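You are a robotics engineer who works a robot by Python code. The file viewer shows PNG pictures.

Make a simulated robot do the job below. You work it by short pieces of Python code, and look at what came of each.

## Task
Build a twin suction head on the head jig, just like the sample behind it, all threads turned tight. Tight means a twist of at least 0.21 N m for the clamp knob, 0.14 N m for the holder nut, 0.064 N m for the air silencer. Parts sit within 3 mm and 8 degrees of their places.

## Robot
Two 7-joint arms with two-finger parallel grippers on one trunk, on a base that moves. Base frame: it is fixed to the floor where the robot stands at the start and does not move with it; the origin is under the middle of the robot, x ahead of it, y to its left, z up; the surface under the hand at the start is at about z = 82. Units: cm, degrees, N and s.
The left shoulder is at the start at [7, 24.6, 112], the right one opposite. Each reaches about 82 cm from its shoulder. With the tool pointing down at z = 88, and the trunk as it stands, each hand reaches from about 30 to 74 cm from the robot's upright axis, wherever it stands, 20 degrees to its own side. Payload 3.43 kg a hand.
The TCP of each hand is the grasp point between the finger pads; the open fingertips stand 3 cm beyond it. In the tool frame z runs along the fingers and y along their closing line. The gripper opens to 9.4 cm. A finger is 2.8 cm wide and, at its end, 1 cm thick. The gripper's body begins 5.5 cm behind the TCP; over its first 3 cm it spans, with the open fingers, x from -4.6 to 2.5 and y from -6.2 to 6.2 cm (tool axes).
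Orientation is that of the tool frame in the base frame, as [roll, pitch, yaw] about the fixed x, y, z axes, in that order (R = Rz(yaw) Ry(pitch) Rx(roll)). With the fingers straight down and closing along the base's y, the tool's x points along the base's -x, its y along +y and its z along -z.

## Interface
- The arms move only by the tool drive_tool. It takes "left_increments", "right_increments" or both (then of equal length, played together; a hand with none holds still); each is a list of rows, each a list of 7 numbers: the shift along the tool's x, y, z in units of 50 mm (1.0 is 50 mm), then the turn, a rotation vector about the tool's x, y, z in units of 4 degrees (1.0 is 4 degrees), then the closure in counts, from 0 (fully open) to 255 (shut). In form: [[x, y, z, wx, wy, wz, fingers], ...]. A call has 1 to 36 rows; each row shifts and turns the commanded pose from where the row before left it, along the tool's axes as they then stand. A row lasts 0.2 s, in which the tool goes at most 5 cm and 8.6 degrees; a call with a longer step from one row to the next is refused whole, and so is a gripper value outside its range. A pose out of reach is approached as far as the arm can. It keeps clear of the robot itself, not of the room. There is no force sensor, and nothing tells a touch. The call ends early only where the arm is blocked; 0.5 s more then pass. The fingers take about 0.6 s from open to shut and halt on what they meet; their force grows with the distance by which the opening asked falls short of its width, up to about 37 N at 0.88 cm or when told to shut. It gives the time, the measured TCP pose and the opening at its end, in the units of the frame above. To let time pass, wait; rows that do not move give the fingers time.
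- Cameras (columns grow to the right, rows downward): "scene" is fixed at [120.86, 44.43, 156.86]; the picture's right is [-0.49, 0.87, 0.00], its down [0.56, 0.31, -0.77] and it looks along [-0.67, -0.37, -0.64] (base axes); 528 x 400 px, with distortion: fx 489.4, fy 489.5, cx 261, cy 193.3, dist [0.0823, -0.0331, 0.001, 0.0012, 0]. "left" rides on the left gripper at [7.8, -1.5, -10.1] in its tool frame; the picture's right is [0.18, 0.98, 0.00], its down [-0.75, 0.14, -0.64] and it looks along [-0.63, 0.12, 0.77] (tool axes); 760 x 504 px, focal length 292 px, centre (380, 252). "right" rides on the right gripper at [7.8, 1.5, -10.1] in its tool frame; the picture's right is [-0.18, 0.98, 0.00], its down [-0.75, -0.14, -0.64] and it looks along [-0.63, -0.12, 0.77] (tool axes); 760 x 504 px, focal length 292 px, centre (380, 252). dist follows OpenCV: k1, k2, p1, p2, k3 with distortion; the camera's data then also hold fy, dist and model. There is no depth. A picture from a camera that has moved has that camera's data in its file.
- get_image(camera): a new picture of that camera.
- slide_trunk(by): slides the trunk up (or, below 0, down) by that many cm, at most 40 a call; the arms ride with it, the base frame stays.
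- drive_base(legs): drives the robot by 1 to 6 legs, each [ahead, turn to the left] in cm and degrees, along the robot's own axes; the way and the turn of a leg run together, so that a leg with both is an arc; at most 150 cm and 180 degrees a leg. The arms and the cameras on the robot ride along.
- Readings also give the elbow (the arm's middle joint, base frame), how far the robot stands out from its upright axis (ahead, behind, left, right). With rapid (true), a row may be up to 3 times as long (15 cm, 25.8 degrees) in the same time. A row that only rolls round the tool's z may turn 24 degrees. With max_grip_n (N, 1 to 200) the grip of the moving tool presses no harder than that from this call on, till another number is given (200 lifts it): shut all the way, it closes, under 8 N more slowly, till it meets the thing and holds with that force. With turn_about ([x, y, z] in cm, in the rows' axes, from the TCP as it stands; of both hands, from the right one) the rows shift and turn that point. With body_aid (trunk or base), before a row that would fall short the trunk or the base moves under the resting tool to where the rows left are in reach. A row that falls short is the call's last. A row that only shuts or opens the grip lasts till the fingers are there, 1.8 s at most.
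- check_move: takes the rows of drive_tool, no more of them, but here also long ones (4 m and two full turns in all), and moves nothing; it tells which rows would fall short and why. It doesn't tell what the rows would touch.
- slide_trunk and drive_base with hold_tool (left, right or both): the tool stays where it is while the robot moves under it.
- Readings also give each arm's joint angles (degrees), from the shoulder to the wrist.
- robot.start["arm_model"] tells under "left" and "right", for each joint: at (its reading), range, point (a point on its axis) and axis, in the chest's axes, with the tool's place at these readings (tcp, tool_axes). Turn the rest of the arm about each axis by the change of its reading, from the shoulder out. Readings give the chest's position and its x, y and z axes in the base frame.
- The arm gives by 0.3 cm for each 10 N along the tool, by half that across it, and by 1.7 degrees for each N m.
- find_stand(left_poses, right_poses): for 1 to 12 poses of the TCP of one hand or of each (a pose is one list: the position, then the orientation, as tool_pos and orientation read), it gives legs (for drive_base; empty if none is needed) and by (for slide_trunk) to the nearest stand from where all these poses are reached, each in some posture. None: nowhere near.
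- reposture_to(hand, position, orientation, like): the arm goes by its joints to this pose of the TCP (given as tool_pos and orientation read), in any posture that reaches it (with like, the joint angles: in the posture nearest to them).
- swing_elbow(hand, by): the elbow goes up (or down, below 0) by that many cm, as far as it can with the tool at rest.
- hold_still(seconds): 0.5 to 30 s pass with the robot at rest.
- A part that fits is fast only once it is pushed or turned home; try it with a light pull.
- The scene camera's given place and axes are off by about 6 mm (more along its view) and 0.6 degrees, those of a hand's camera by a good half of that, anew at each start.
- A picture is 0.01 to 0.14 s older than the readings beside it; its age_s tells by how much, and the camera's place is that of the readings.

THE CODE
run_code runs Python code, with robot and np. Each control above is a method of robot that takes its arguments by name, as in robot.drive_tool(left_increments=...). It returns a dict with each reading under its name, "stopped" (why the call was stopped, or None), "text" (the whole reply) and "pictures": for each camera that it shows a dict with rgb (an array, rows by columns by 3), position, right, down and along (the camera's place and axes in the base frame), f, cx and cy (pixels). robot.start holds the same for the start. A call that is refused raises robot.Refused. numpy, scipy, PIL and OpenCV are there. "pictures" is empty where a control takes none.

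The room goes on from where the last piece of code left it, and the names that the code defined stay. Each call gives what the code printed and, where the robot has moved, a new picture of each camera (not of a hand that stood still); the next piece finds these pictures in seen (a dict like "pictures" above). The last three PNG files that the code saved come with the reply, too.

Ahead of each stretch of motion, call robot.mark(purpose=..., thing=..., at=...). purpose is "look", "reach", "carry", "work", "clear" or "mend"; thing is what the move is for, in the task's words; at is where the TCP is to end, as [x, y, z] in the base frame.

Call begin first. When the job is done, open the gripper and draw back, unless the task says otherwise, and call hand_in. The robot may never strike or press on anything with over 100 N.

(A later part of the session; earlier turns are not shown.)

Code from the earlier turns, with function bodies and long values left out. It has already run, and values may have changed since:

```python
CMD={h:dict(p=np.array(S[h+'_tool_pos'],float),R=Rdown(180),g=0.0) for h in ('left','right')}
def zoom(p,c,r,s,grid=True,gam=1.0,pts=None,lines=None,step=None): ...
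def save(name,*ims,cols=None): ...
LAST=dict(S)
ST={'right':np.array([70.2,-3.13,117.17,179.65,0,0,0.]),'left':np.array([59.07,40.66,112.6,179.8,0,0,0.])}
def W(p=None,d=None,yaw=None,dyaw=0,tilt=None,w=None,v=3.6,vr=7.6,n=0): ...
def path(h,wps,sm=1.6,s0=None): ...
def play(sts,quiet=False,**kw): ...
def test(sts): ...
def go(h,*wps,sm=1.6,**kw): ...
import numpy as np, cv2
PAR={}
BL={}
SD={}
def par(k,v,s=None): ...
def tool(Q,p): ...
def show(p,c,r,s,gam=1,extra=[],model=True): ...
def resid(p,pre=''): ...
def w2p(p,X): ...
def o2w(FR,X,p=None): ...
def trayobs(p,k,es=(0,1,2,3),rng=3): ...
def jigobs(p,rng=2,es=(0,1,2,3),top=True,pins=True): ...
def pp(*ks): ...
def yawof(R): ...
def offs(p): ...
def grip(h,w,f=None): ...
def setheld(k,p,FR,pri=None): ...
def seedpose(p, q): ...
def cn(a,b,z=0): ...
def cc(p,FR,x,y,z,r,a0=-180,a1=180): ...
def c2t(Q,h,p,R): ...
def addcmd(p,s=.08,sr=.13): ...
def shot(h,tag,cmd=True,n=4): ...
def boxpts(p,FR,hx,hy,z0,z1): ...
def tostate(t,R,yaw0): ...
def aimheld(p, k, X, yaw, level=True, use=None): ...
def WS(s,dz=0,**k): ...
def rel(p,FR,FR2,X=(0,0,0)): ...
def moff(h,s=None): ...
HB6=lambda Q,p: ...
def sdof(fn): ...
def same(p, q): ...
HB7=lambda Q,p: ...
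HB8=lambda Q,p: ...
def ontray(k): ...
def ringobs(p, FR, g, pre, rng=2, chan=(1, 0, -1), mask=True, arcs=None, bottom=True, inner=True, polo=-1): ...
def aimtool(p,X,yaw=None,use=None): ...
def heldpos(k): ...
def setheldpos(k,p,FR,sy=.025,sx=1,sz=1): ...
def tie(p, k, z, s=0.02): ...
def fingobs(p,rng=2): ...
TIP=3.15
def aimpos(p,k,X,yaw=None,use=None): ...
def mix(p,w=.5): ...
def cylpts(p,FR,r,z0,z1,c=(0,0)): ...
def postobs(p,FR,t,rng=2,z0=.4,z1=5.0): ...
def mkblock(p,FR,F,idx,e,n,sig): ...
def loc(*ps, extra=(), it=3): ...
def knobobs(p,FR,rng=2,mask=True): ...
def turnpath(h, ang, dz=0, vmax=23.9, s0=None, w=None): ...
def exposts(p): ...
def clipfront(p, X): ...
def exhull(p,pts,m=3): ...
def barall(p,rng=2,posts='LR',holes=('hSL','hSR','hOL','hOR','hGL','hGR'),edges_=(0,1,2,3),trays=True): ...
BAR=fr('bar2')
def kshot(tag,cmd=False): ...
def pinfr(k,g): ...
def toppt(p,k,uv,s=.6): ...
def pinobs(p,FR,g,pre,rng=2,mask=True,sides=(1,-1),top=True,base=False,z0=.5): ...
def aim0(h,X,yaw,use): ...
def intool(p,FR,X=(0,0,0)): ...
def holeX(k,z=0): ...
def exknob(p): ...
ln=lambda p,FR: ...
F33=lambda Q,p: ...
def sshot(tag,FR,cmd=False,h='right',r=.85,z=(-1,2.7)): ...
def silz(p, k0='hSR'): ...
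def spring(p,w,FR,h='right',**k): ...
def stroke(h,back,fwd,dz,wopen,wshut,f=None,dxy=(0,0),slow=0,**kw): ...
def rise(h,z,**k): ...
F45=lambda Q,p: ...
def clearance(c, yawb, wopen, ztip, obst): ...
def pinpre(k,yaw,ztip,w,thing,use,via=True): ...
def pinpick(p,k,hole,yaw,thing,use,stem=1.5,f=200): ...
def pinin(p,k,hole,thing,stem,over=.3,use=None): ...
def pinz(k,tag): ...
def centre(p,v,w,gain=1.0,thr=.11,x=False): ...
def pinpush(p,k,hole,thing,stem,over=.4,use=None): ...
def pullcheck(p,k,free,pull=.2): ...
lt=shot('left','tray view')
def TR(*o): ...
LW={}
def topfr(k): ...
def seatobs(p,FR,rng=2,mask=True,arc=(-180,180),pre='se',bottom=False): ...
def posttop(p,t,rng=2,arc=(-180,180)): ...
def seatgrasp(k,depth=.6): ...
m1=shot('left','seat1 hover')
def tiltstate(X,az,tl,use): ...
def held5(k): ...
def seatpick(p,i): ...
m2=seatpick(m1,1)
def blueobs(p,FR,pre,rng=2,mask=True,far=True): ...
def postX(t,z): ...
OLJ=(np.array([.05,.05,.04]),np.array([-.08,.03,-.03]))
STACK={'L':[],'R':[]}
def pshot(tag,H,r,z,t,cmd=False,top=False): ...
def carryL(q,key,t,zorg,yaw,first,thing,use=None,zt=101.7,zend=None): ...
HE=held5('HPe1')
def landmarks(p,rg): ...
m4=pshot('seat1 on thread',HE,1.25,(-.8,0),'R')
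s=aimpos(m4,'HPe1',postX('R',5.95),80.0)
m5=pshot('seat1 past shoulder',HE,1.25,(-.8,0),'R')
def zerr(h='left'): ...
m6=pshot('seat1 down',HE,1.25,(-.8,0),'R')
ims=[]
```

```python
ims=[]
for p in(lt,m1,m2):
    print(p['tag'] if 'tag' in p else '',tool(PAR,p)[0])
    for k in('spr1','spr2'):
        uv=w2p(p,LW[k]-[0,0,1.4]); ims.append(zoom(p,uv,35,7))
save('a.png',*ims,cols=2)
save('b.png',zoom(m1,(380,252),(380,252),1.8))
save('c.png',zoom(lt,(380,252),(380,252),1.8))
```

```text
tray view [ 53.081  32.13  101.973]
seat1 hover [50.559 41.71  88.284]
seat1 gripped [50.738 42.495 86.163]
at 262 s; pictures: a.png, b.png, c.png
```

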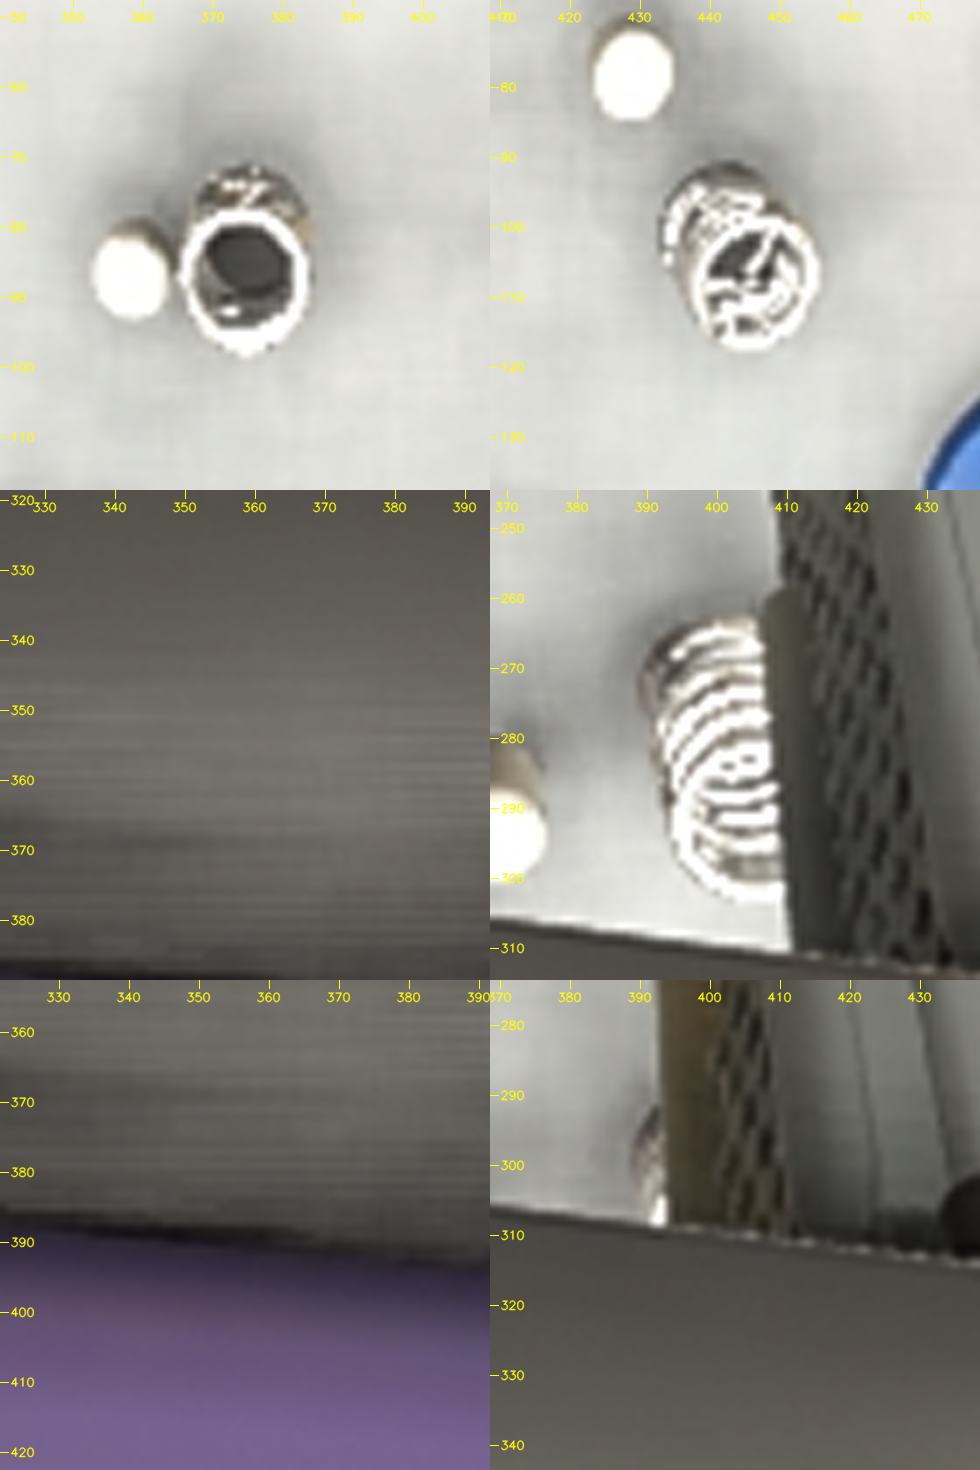

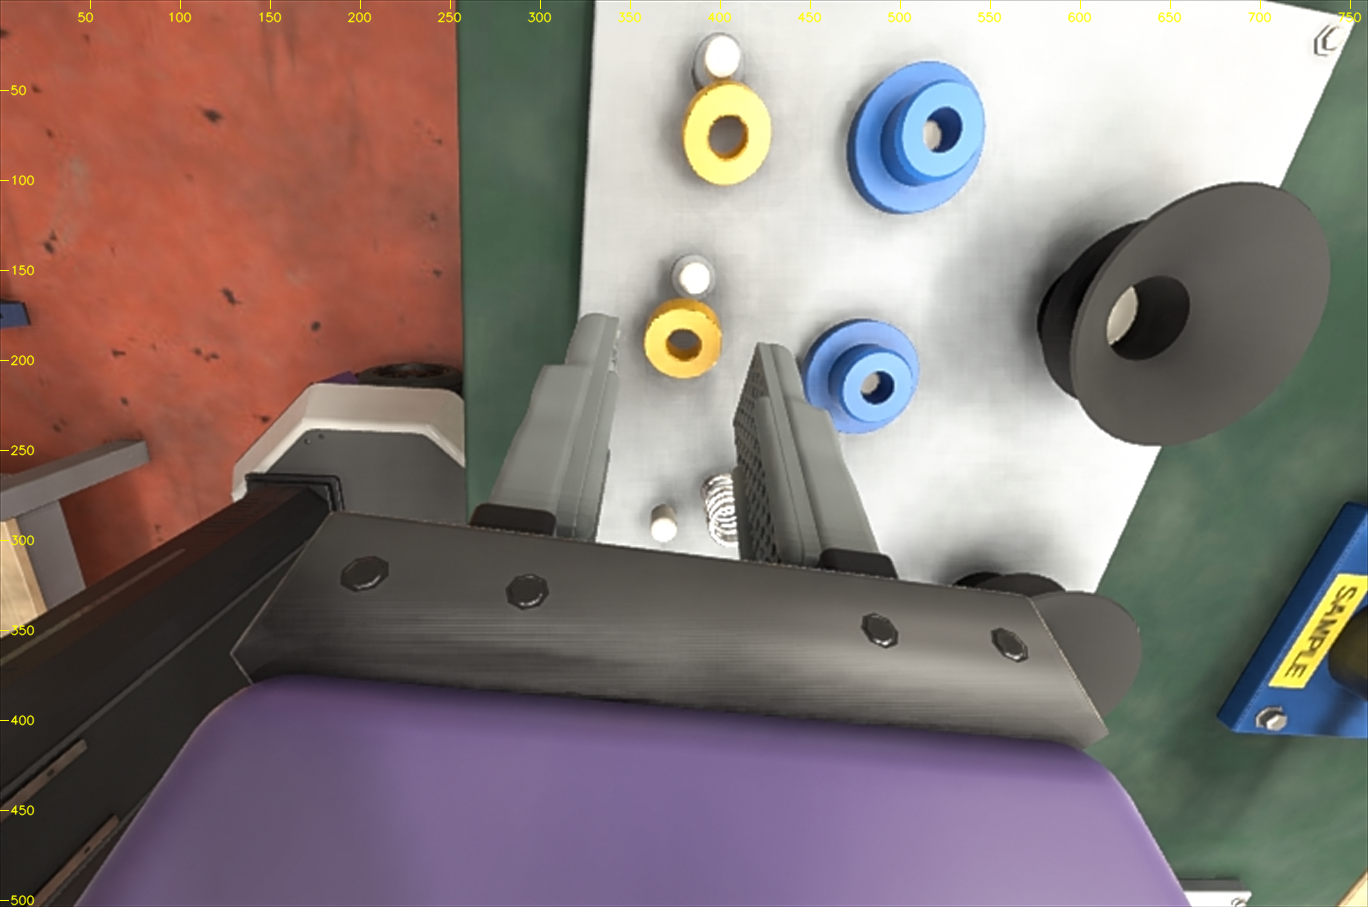

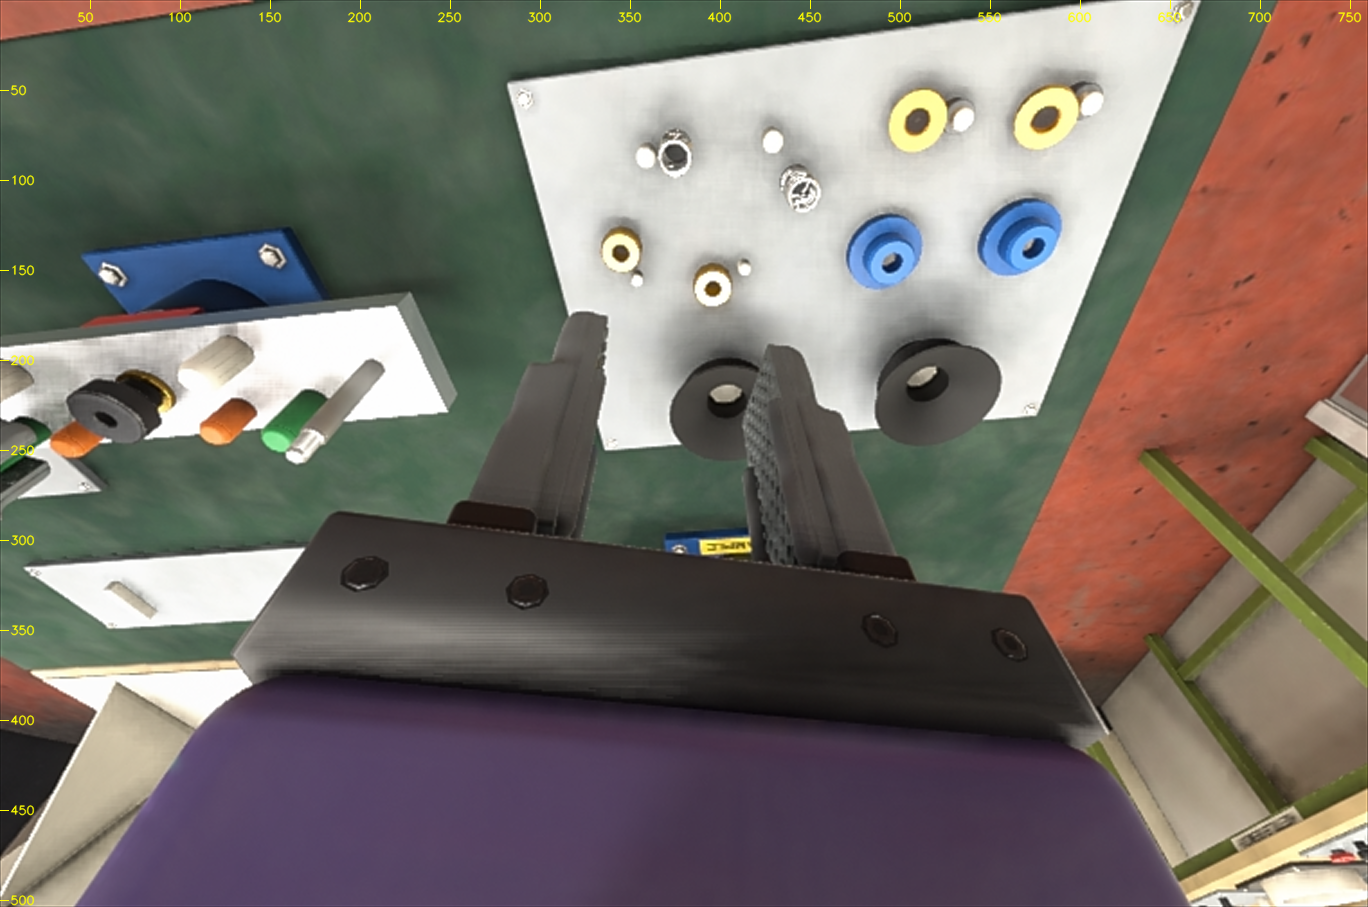

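```python
STACK['R'].append((1.25,0,.8))
par('Gp',[.75,.58,2.8],[.05,.05,.1]); par('Pp1',LW['spr1'][:2],.15); par('Pp2',LW['spr2'][:2],.15)
tz=PAR['tz'][0]
def leavepost(w,zt=100.9): return [W(w=w,n=1.2),rise('left',zt,v=3.0)]
def totray(X,yaw,w,first,thing,zt=100.9,hov=2.2,use=None,vlast=1.0):
    s=aim0('left',X,yaw,use or OLJ); c=ST['left']
    m1=c[:3]+(s[:3]-c[:3])*((23.5-c[1])/(s[1]-c[1])); m1[2]=zt
    pl=path('left',first+[W(p=m1,yaw=c[3]+(yaw-c[3])*.85,tilt=s[4:6],w=w),WS(s,hov+2.5),WS(s,hov,v=2.5),WS(s,v=vlast)])
    tt=test({'left':pl}); print(len(pl),tt); assert tt.startswith('every'); return pl,s
X=np.r_[PAR['Pp1'],tz+1.38+TIP]
robot.mark(purpose='clear',thing='spring seat',at=[54.3,-7.6,100.9])
grip('left',3.1)
pl,s=totray(X,85,3.1,[rise('left',101.6,v=3.0)],'spring',zt=101.6)
# clearance over the posts
for r_ in pl: 
    for t in 'RL':
        d=np.linalg.norm(r_[:2]-postX(t,0)[:2])
        if .3<d<6: print(t,round(d,1),round(r_[2]-TIP-postX(t,6.77)[2],2),end='; ')
```

```text
t=263.2 left cmd [54.343 -7.572 92.974 80.002 -0.135  0.225] err [ 0.097 -0.128 -0.114] rot [-0.01  0.1  -0.1 ] w 3.08 q [119.8, -2.2, 58.2, 86.0, -32.5, -75.6, -7.8] 
20 every row is in reach
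R 1.5 1.71; R 4.8 1.95; L 4.1 1.95; L 4.9 1.95;
at 263 s; pictures: scene, left
```

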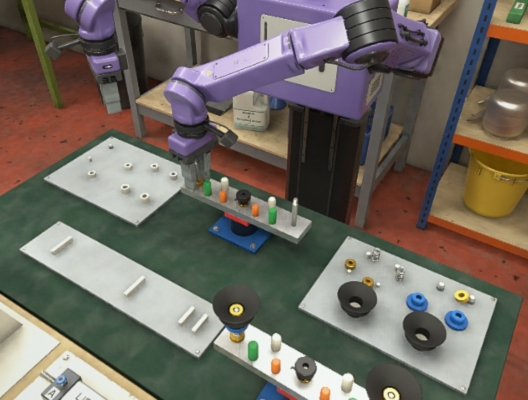

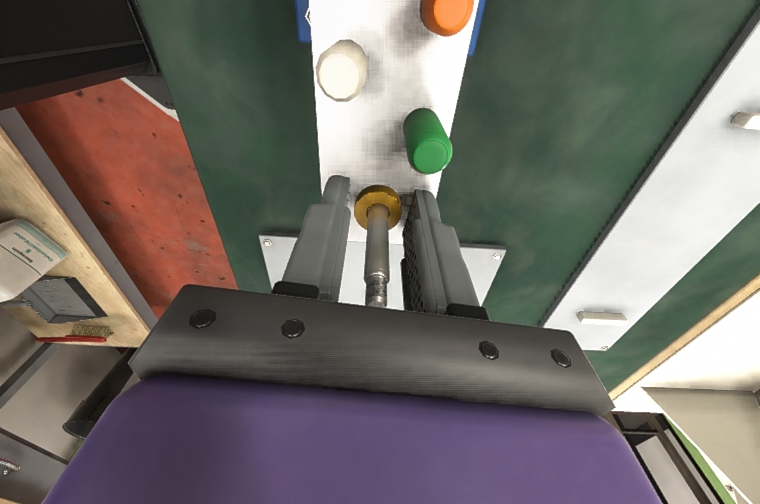

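```python
robot.mark(purpose='reach',thing='spring',at=list(s[:3])); play({'left':pl})
m7=shot('left','spring1 around')
for rg in(4,2): trayobs(m7,'trayL',rng=rg); loc(m7)
print(offs(m7),intool(m7,ontray('Pp1')),SD['p%d'%m7['id']])
F=ontray('Pp1')
save('a.png',zoom(m7,(378,205),50,9,lines=[cc(m7,F,0,0,2.8,.75),cc(m7,F,0,0,2.8,.58),cc(m7,F,0,0,0,.75,-90,90)]),zoom(m7,(378,205),50,9))
```

```text
t=267.6 left cmd [50.059 32.172 87.12  85.03   0.08  -0.03 ] err [0.051 0.028 0.05 ] rot [-0.1  -0.17 -0.13] w 3.08 q [133.9, 74.4, 32.1, 123.7, -64.9, -84.7, -26.8] 
(array([ 0.095,  0.061, -0.019]), array([-0.113, -0.152, -0.098])) [-0.014 -0.058  4.471] [0.015 0.031 0.026 0.068 0.065 0.066]
at 268 s; pictures: scene, left, a.png
```

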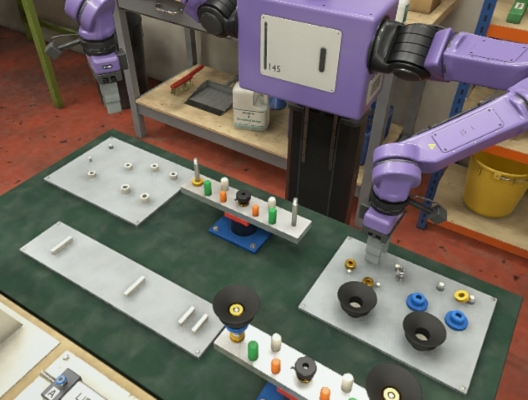

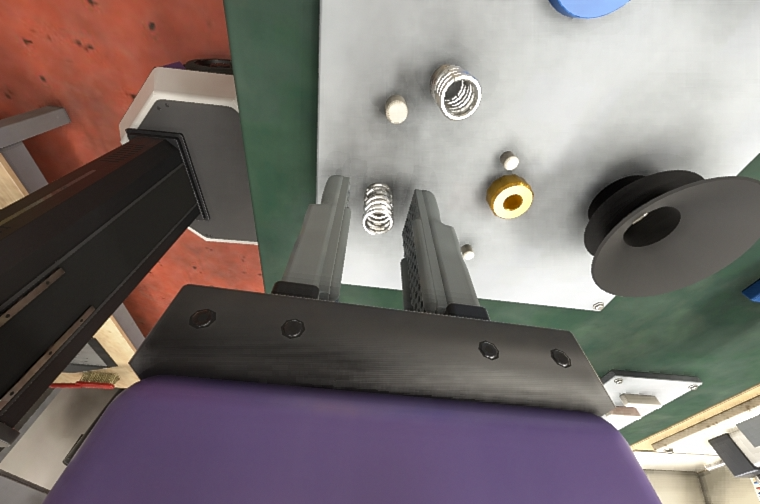

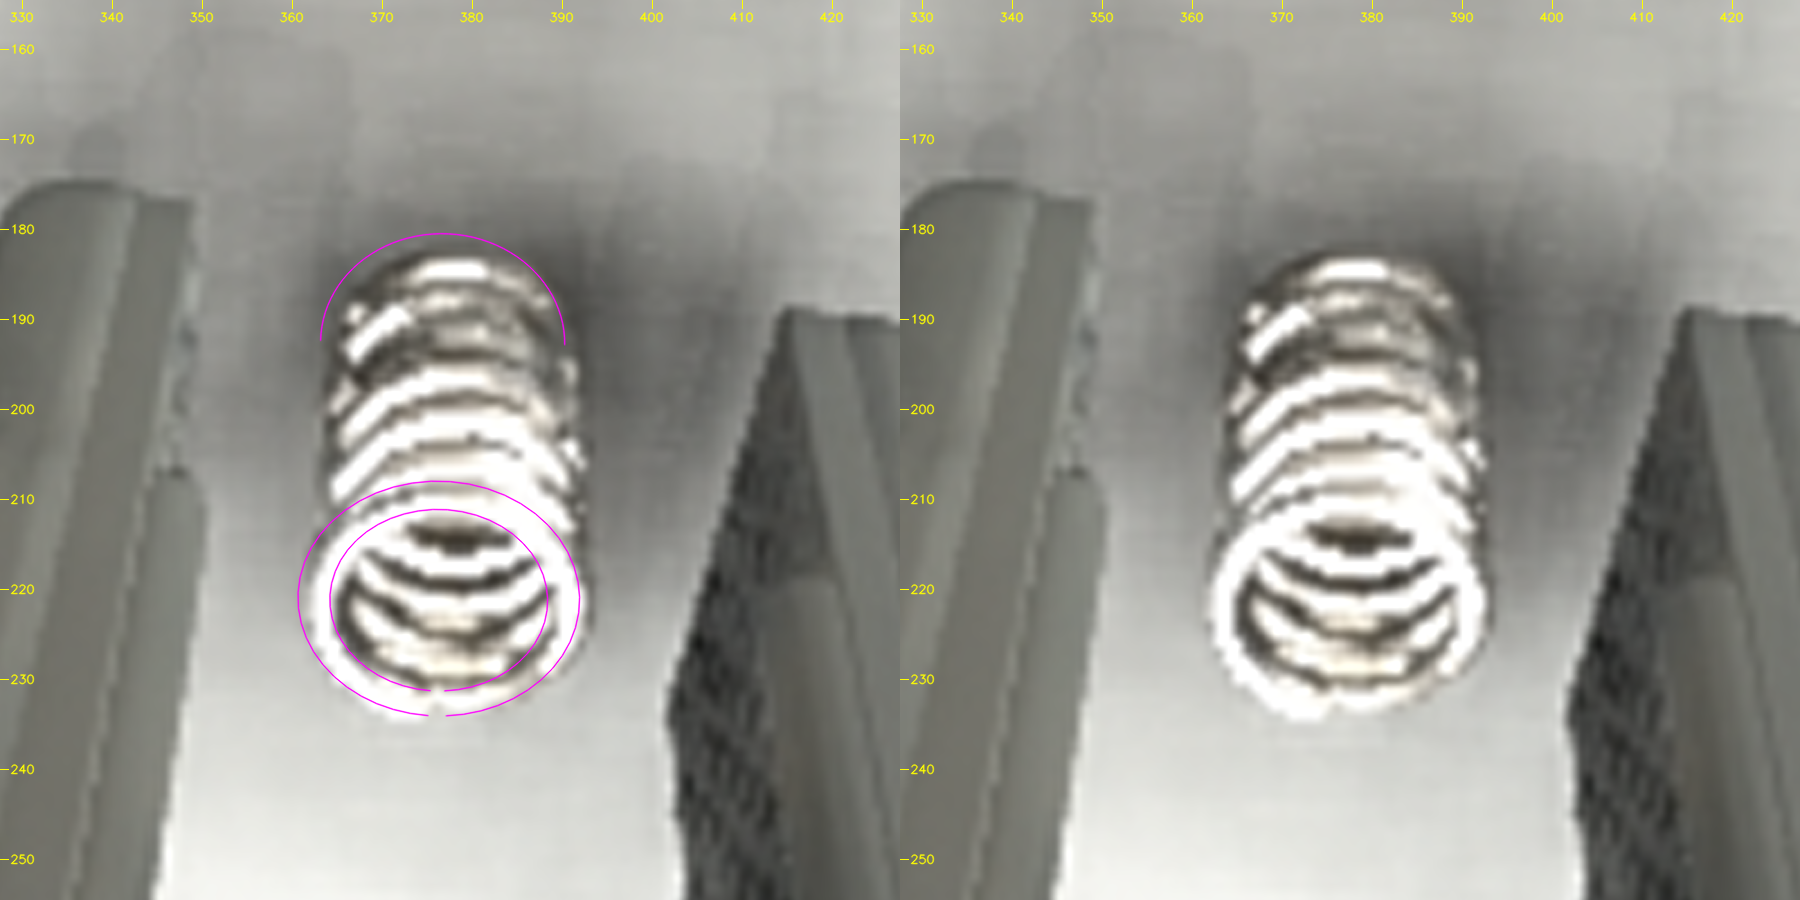

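```python
grip('left',0.9)
m8=shot('left','spring1 gripped',cmd=False)
for rg in(4,2): trayobs(m8,'trayL',rng=rg); loc(m8)
print(offs(m8),intool(m8,ontray('Pp1')))
F2=ontray('Pp2')
save('a.png',zoom(m8,(378,205),40,11,lines=[cc(m8,F,0.06,-0.02,2.8,.75),cc(m8,F,0.06,-0.02,2.8,.58),cc(m8,F,0.06,-.02,0,.75,-90,90)]),zoom(m8,(457,92),40,11,lines=[cc(m8,F2,0,0,2.8,.75),cc(m8,F2,0,0,2.8,.58),cc(m8,F2,0,0,0,.75,-90,90)]))
```

```text
t=268.4 left cmd [50.059 32.172 87.12  85.03   0.08  -0.03 ] err [0.061 0.018 0.03 ] rot [-0.1  -0.17 -0.13] w 1.44 q [133.8, 74.4, 32.1, 123.7, -64.9, -84.6, -26.8] 
(array([ 0.101,  0.053, -0.05 ]), array([-0.133, -0.196, -0.089])) [-0.005 -0.069  4.44 ]
at 268 s; pictures: scene, left, a.png
```

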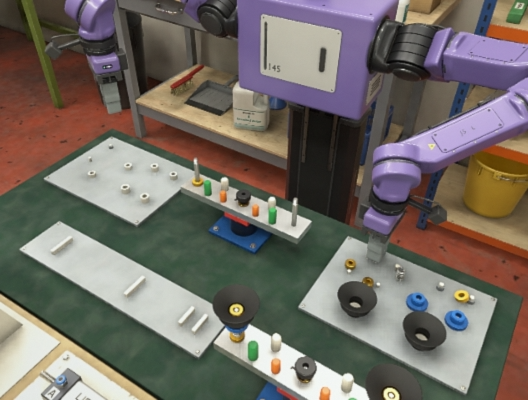

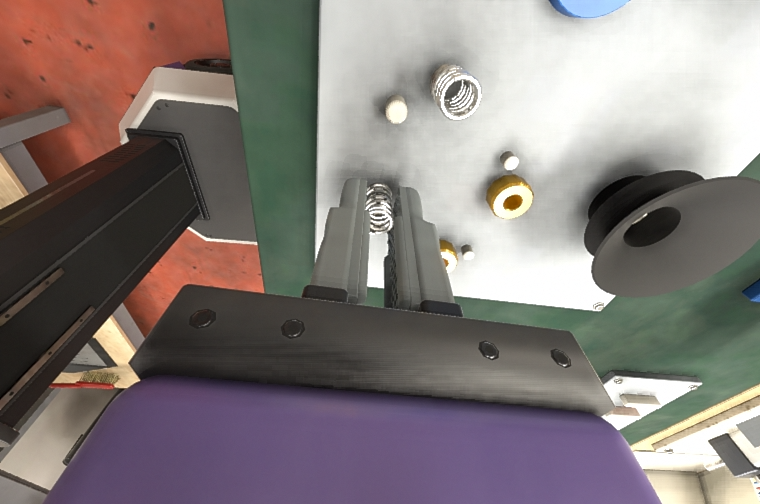

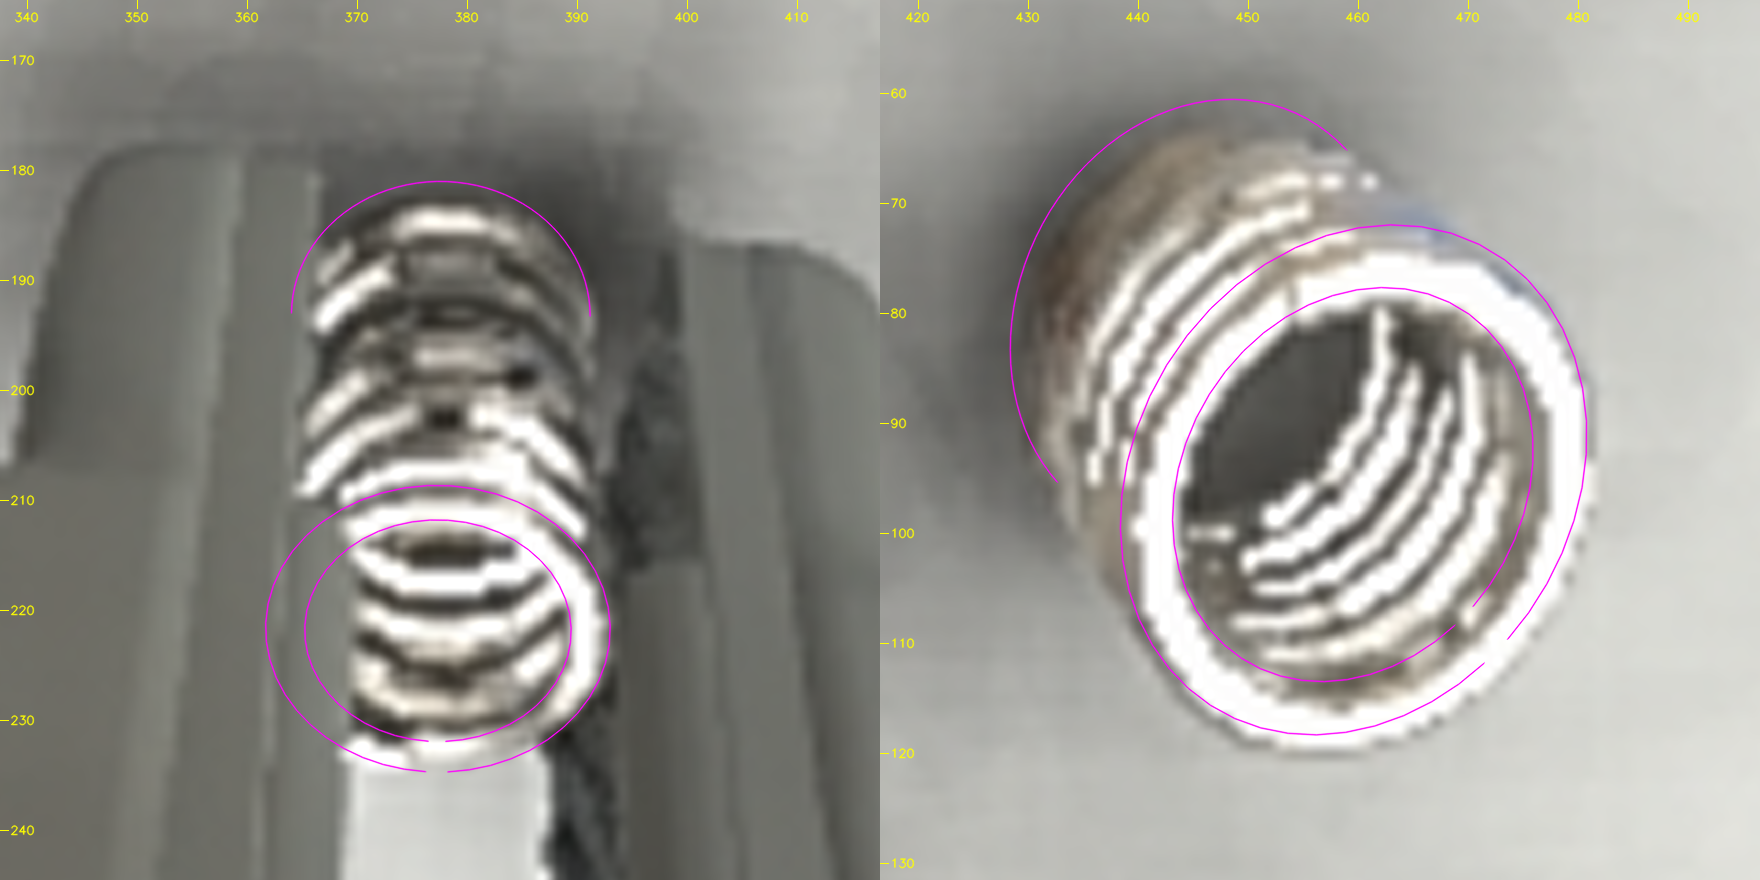

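```python
par('HPp1',[-.045,-.015,4.46],[.05,.03,.04]); HP=heldpos('HPp1')
OR_POST=(np.array([.09,.0,.05]),np.array([.07,-.05,0]))
def carry2(key,t,zhov,zend,yaw,first,thing,use,zt=101.7,vend=.45,q=None):
    s=aimpos(q or m8,key,postX(t,zend),yaw,use=use); c=ST['left']; dz=zhov-zend; zt=max(zt,s[2]+dz+1.3)
    e=c[:3]+np.sum([w['d'] for w in first],0)
    m1=e+(s[:3]-e)*((23-e[1])/(s[1]-e[1])); m1[2]=zt
    wp=first+[W(p=m1,yaw=c[3]+(yaw-c[3])*(.5 if t=='R' else .75),tilt=s[4:6]),WS(s,zt-s[2]),WS(s,dz,v=.7),WS(s,v=vend)]
    pl=path('left',wp); tt=test({'left':pl}); print(len(pl),tt); assert tt.startswith('every')
    robot.mark(purpose='carry',thing=thing,at=list(s[:3])); play({'left':pl})
carry2('HPp1','R',7.1,5.85,80,[W(d=[0,0,2.0],v=1.5),W(d=[0,0,3.0],v=3)],'spring',OR_POST)
m9=pshot('spring1 on thread',HP,.8,(0,2.8),'R')
save('a.png',zoom(m9,(378,195),50,9,lines=[cc(m9,HP,0,0,2.75,.76),cc(m9,HP,0,0,.08,.76,-90,90),cc(m9,BAR,0,-12,5.5,.5),cc(m9,BAR,0,-12,6.76,.29)]),zoom(m9,(378,195),50,9))
```

```text
21 every row is in reach
t=273.0 left cmd [54.345 -7.556 99.992 80.    -0.07   0.05 ] err [ 0.015 -0.204  0.038] rot [0.02 0.26 0.1 ] w 1.44 q [126.6, -0.6, 61.9, 84.6, -23.7, -84.1, -7.0] 
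spring1 on thread offs [-0.041 -0.137  0.095] [-0.048  0.112  0.135] part to post [-0.135 -0.154  5.895] sd [0.01  0.012 0.026]
at 273 s; pictures: scene, left, a.png
```

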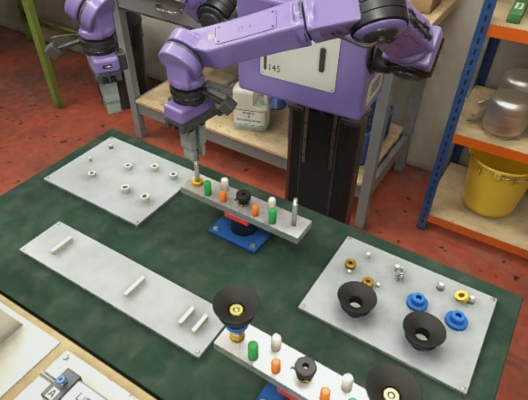

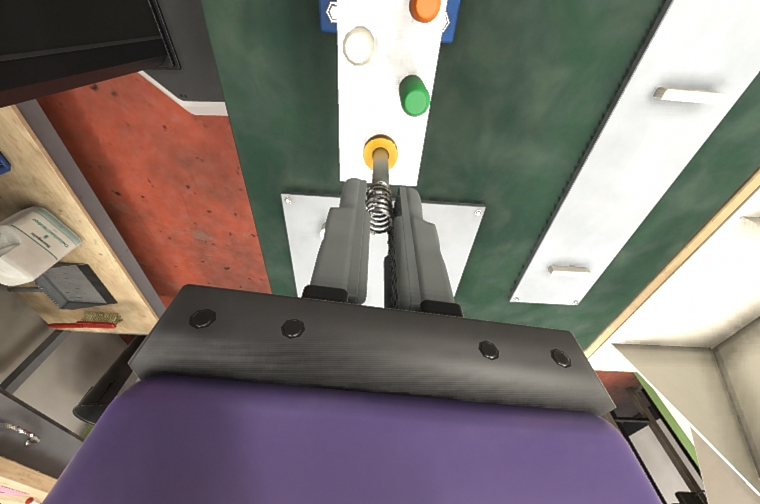

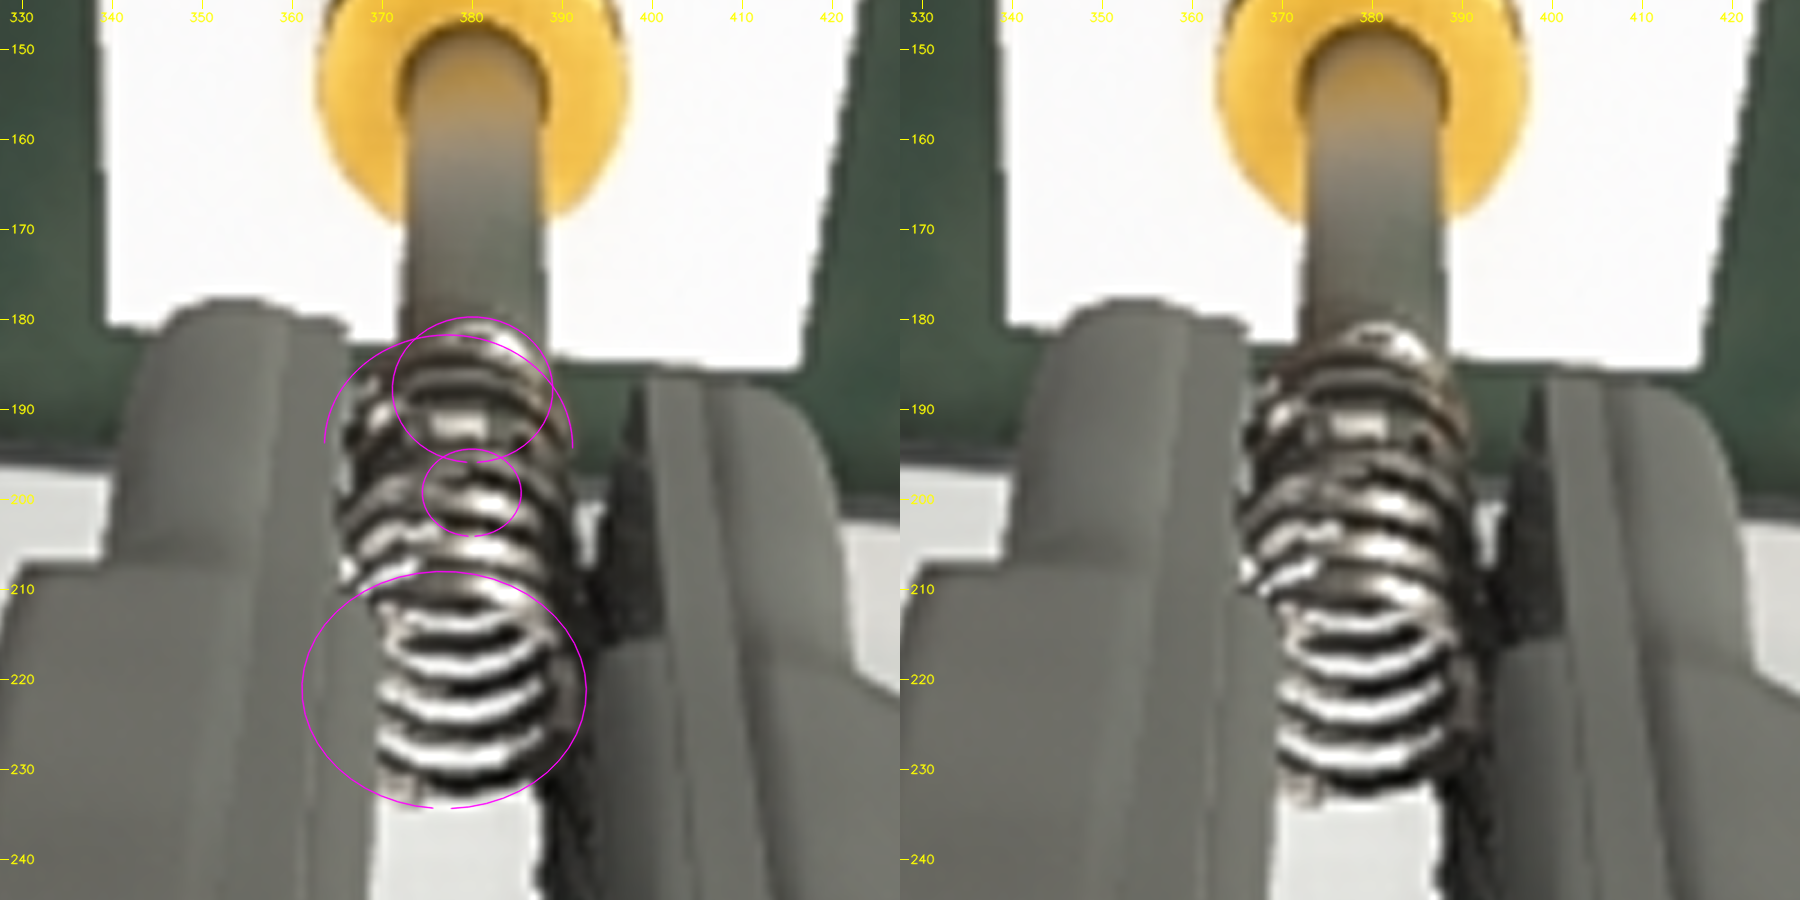

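```python
def postcorr(p,z,gain=1.0):
    d=BAR(PAR,p)[1]@np.r_[-gain*p['d'][:2],0]; d[2]=z-p['d'][2]; return d
d=postcorr(m9,5.25,.9); print(d)
go('left',W(d=[d[0],d[1],-.1],n=1.3),W(d=[0,0,d[2]+.1],v=.3),sm=1.0)
m10=pshot('spring1 past shoulder',HP,.8,(0,2.8),'R')
save('a.png',zoom(m10,(378,195),50,9,lines=[cc(m10,HP,0,0,2.75,.76),cc(m10,HP,0,0,.08,.76,-90,90),cc(m10,BAR,0,-12,6.76,.29)]),zoom(m10,(378,195),50,9))
```

```text
[ 0.129  0.132 -0.645]
t=274.4 left cmd [54.474 -7.425 99.347 80.    -0.07   0.05 ] err [-0.014 -0.055  0.113] rot [0.01 0.16 0.1 ] w 1.44 q [126.1, -0.5, 61.4, 84.9, -24.5, -83.2, -7.4] 
spring1 past shoulder offs [ 0.    -0.076  0.108] [-0.037  0.099  0.098] part to post [0.026 0.049 5.263] sd [0.01  0.012 0.025]
at 274 s; pictures: scene, left, a.png
```

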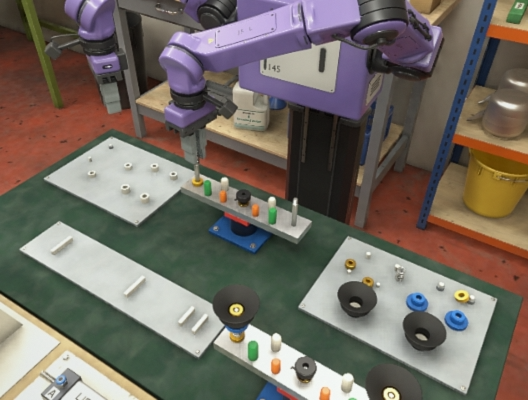

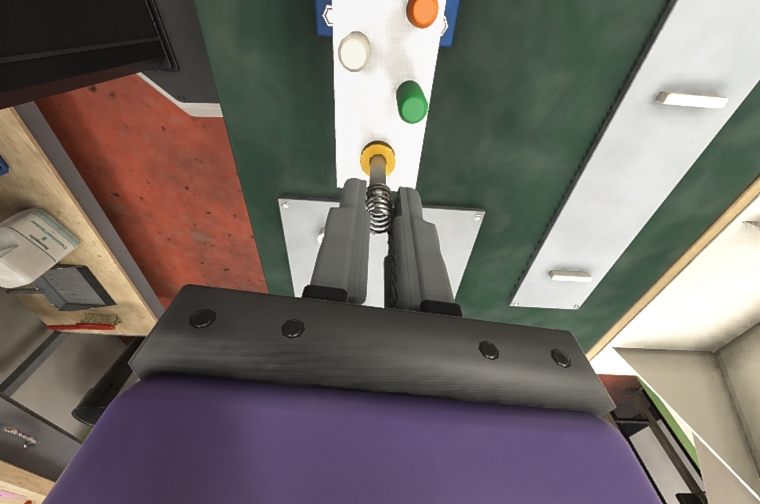

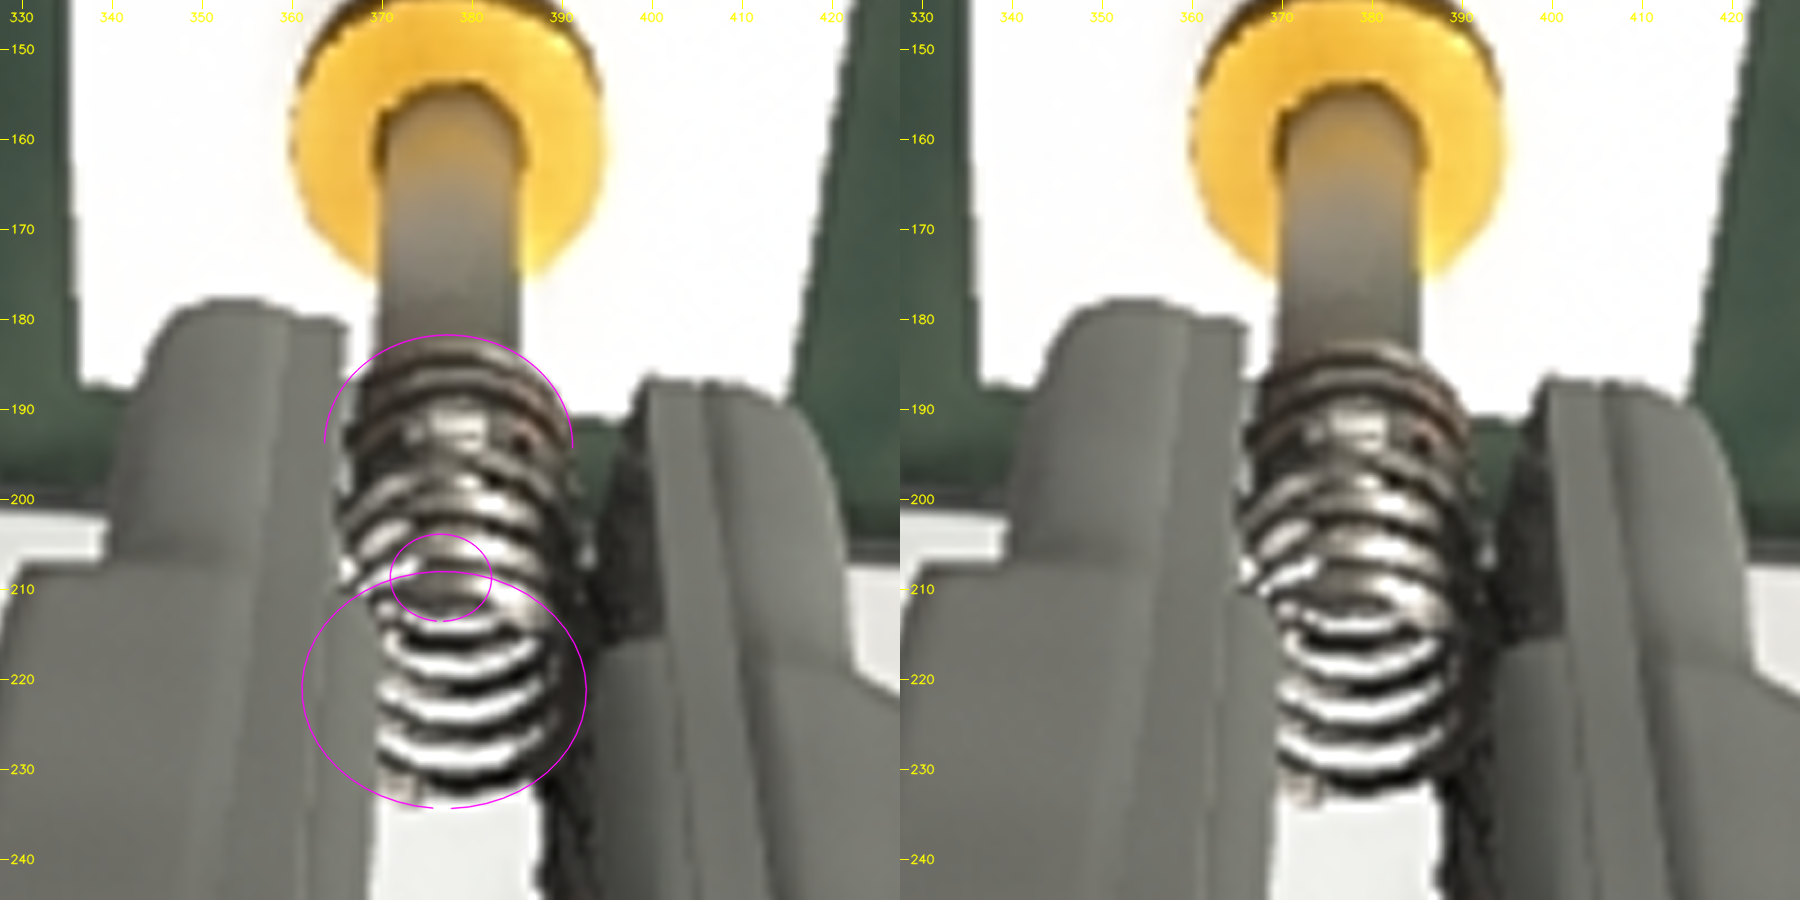

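```python
go('left',W(d=[-.02,-.03,-4.05],v=1.2),W(d=[0,0,-.33],v=.35),sm=1.0)
m11=pshot('spring1 down',HP,.8,(0,2.8),'R')
save('a.png',zoom(m11,(378,215),60,8))
# meanwhile: the blue holder in the earlier pictures
F=ontray('Pb1')
save('b.png',*[zoom(p,w2p(p,o2w(F,[0,0,1])),45,8) for p in(m1,m2)],cols=2)
```

```text
t=275.9 left cmd [54.454 -7.455 94.967 80.    -0.07   0.05 ] err [ 0.036 -0.005  0.143] rot [0.02 0.26 0.1 ] w 1.44 q [122.8, -1.9, 58.5, 85.9, -28.9, -77.2, -8.6] 
spring1 down offs [ 0.014 -0.051  0.21 ] [-0.005  0.165  0.077] part to post [0.019 0.047 0.985] sd [0.008 0.008 0.019]
at 276 s; pictures: scene, left, a.png, b.png
```

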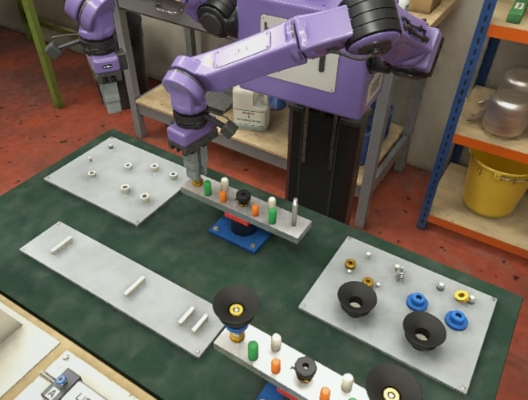

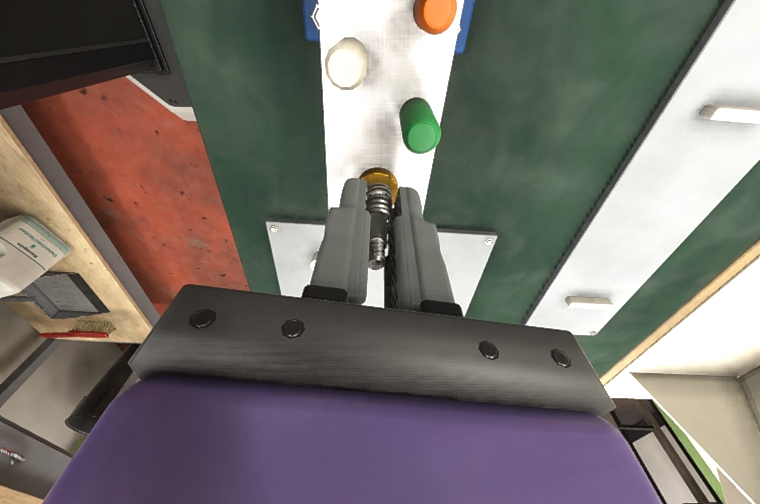

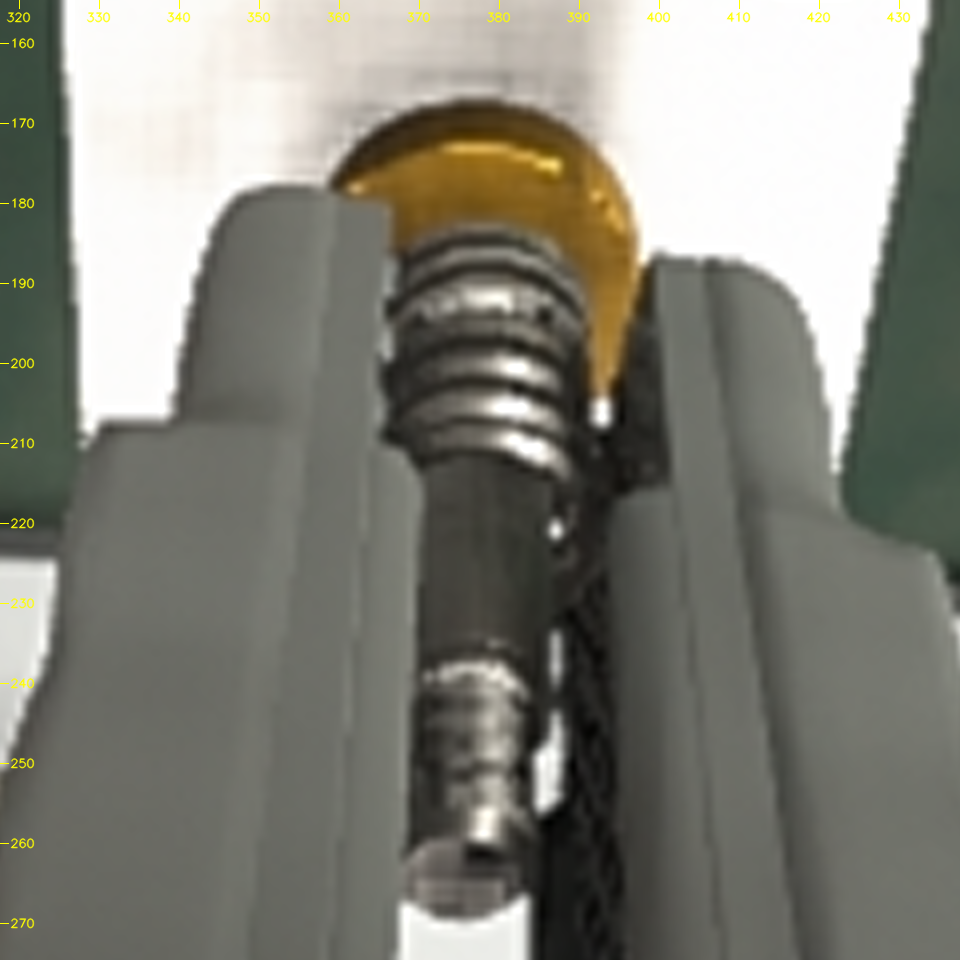

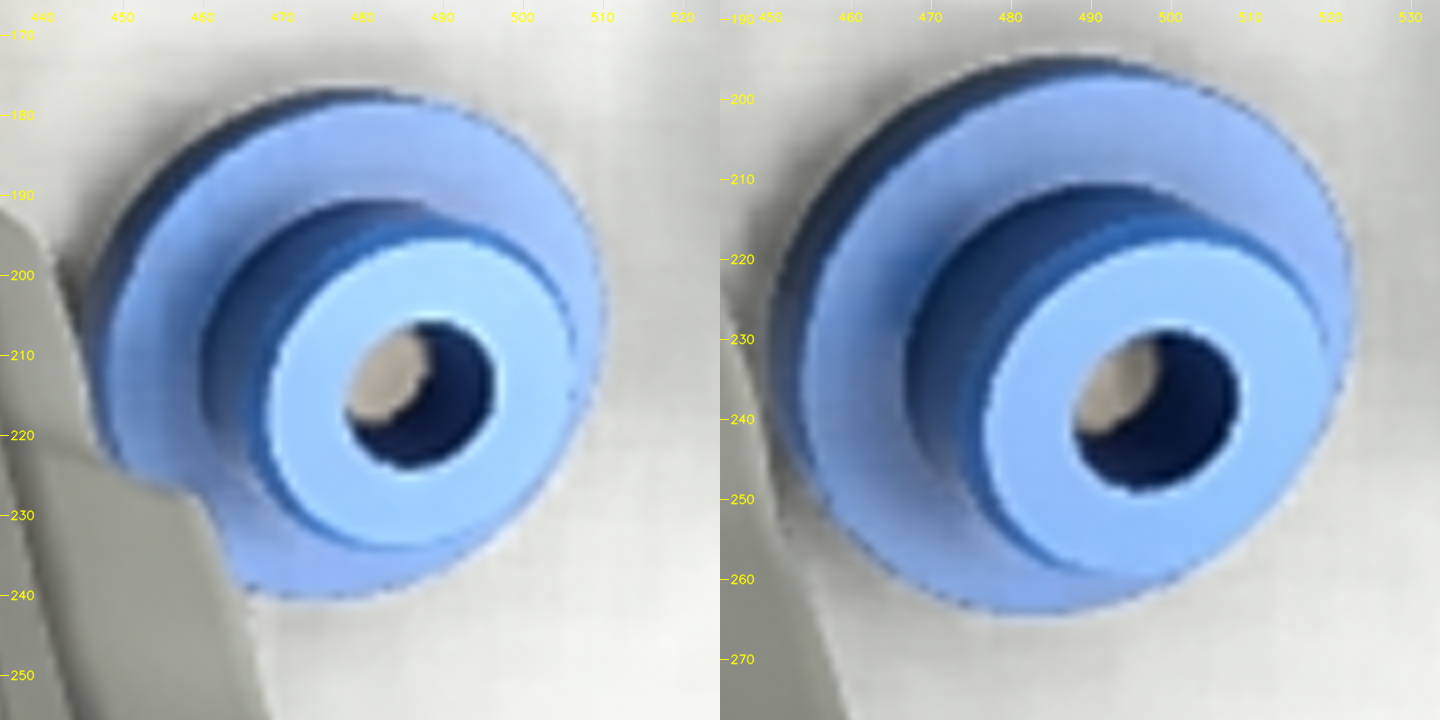

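```python
STACK['R'].append((.8,.8,3.6))
robot.mark(purpose='clear',thing='spring',at=[54.4,-7.5,101.6])
grip('left',2.6)
m12=shot('left','spring1 free',cmd=False)
X=np.r_[PAR['Pb1'],tz+1.0+TIP]
pl,s=totray(X,87,3.4,[rise('left',101.6,v=3.0)],'holder',zt=101.6,hov=1.8)
robot.mark(purpose='reach',thing='blue holder',at=list(s[:3])); play({'left':pl})
m13=shot('left','blue1 around')
for rg in(4,2):
    trayobs(m13,'trayL',rng=rg); blueobs(m13,ontray('Pb2'),'b2',rg); blueobs(m13,ontray('Pb1'),'b1',rg); loc(m13)
print(offs(m13),intool(m13,ontray('Pb1')),SD['p%d'%m13['id']]); resid(m13)
save('a.png',show(m13,(378,205),50,9),zoom(m12,(378,205),50,9))
```

```text
t=276.6 left cmd [54.454 -7.455 94.967 80.    -0.07   0.05 ] err [-0.034 -0.055  0.073] rot [0.02 0.26 0.1 ] w 2.64 q [122.8, -1.9, 58.4, 85.8, -29.0, -77.2, -8.6] 
22 every row is in reach
t=281.6 left cmd [56.811 42.378 86.74  87.03   0.08  -0.03 ] err [0.059 0.072 0.08 ] rot [-0.08  0.03 -0.13] w 3.44 q [128.9, 71.5, 34.1, 100.6, -57.7, -83.0, -47.2] 
(array([0.107, 0.059, 0.063]), array([-0.104, -0.002, -0.177])) [-0.011 -0.059  4.173] [0.006 0.004 0.009 0.061 0.043 0.043]
120 blue1 around {'camread': (-0.2, 0.3, 6), 'cmd': (-0.2, 0.6, 6), 'trayL0': (-0.1, 0.1, 12), 'trayL2': (0.0, 0.2, 8), 'b2I': (-0.5, 0.2, 16), 'b2T': (0.3, 0.2, 14), 'b2F': (-1.3, 0.2, 7), 'b1I': (-0.2, 0.1, 16), 'b1T': (0.1, 0.2, 14), 'b1B': (0.1, 0.4, 13), 'b1F': (-0.7, 0.6, 12)}
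at 282 s; pictures: scene, left, a.png
```

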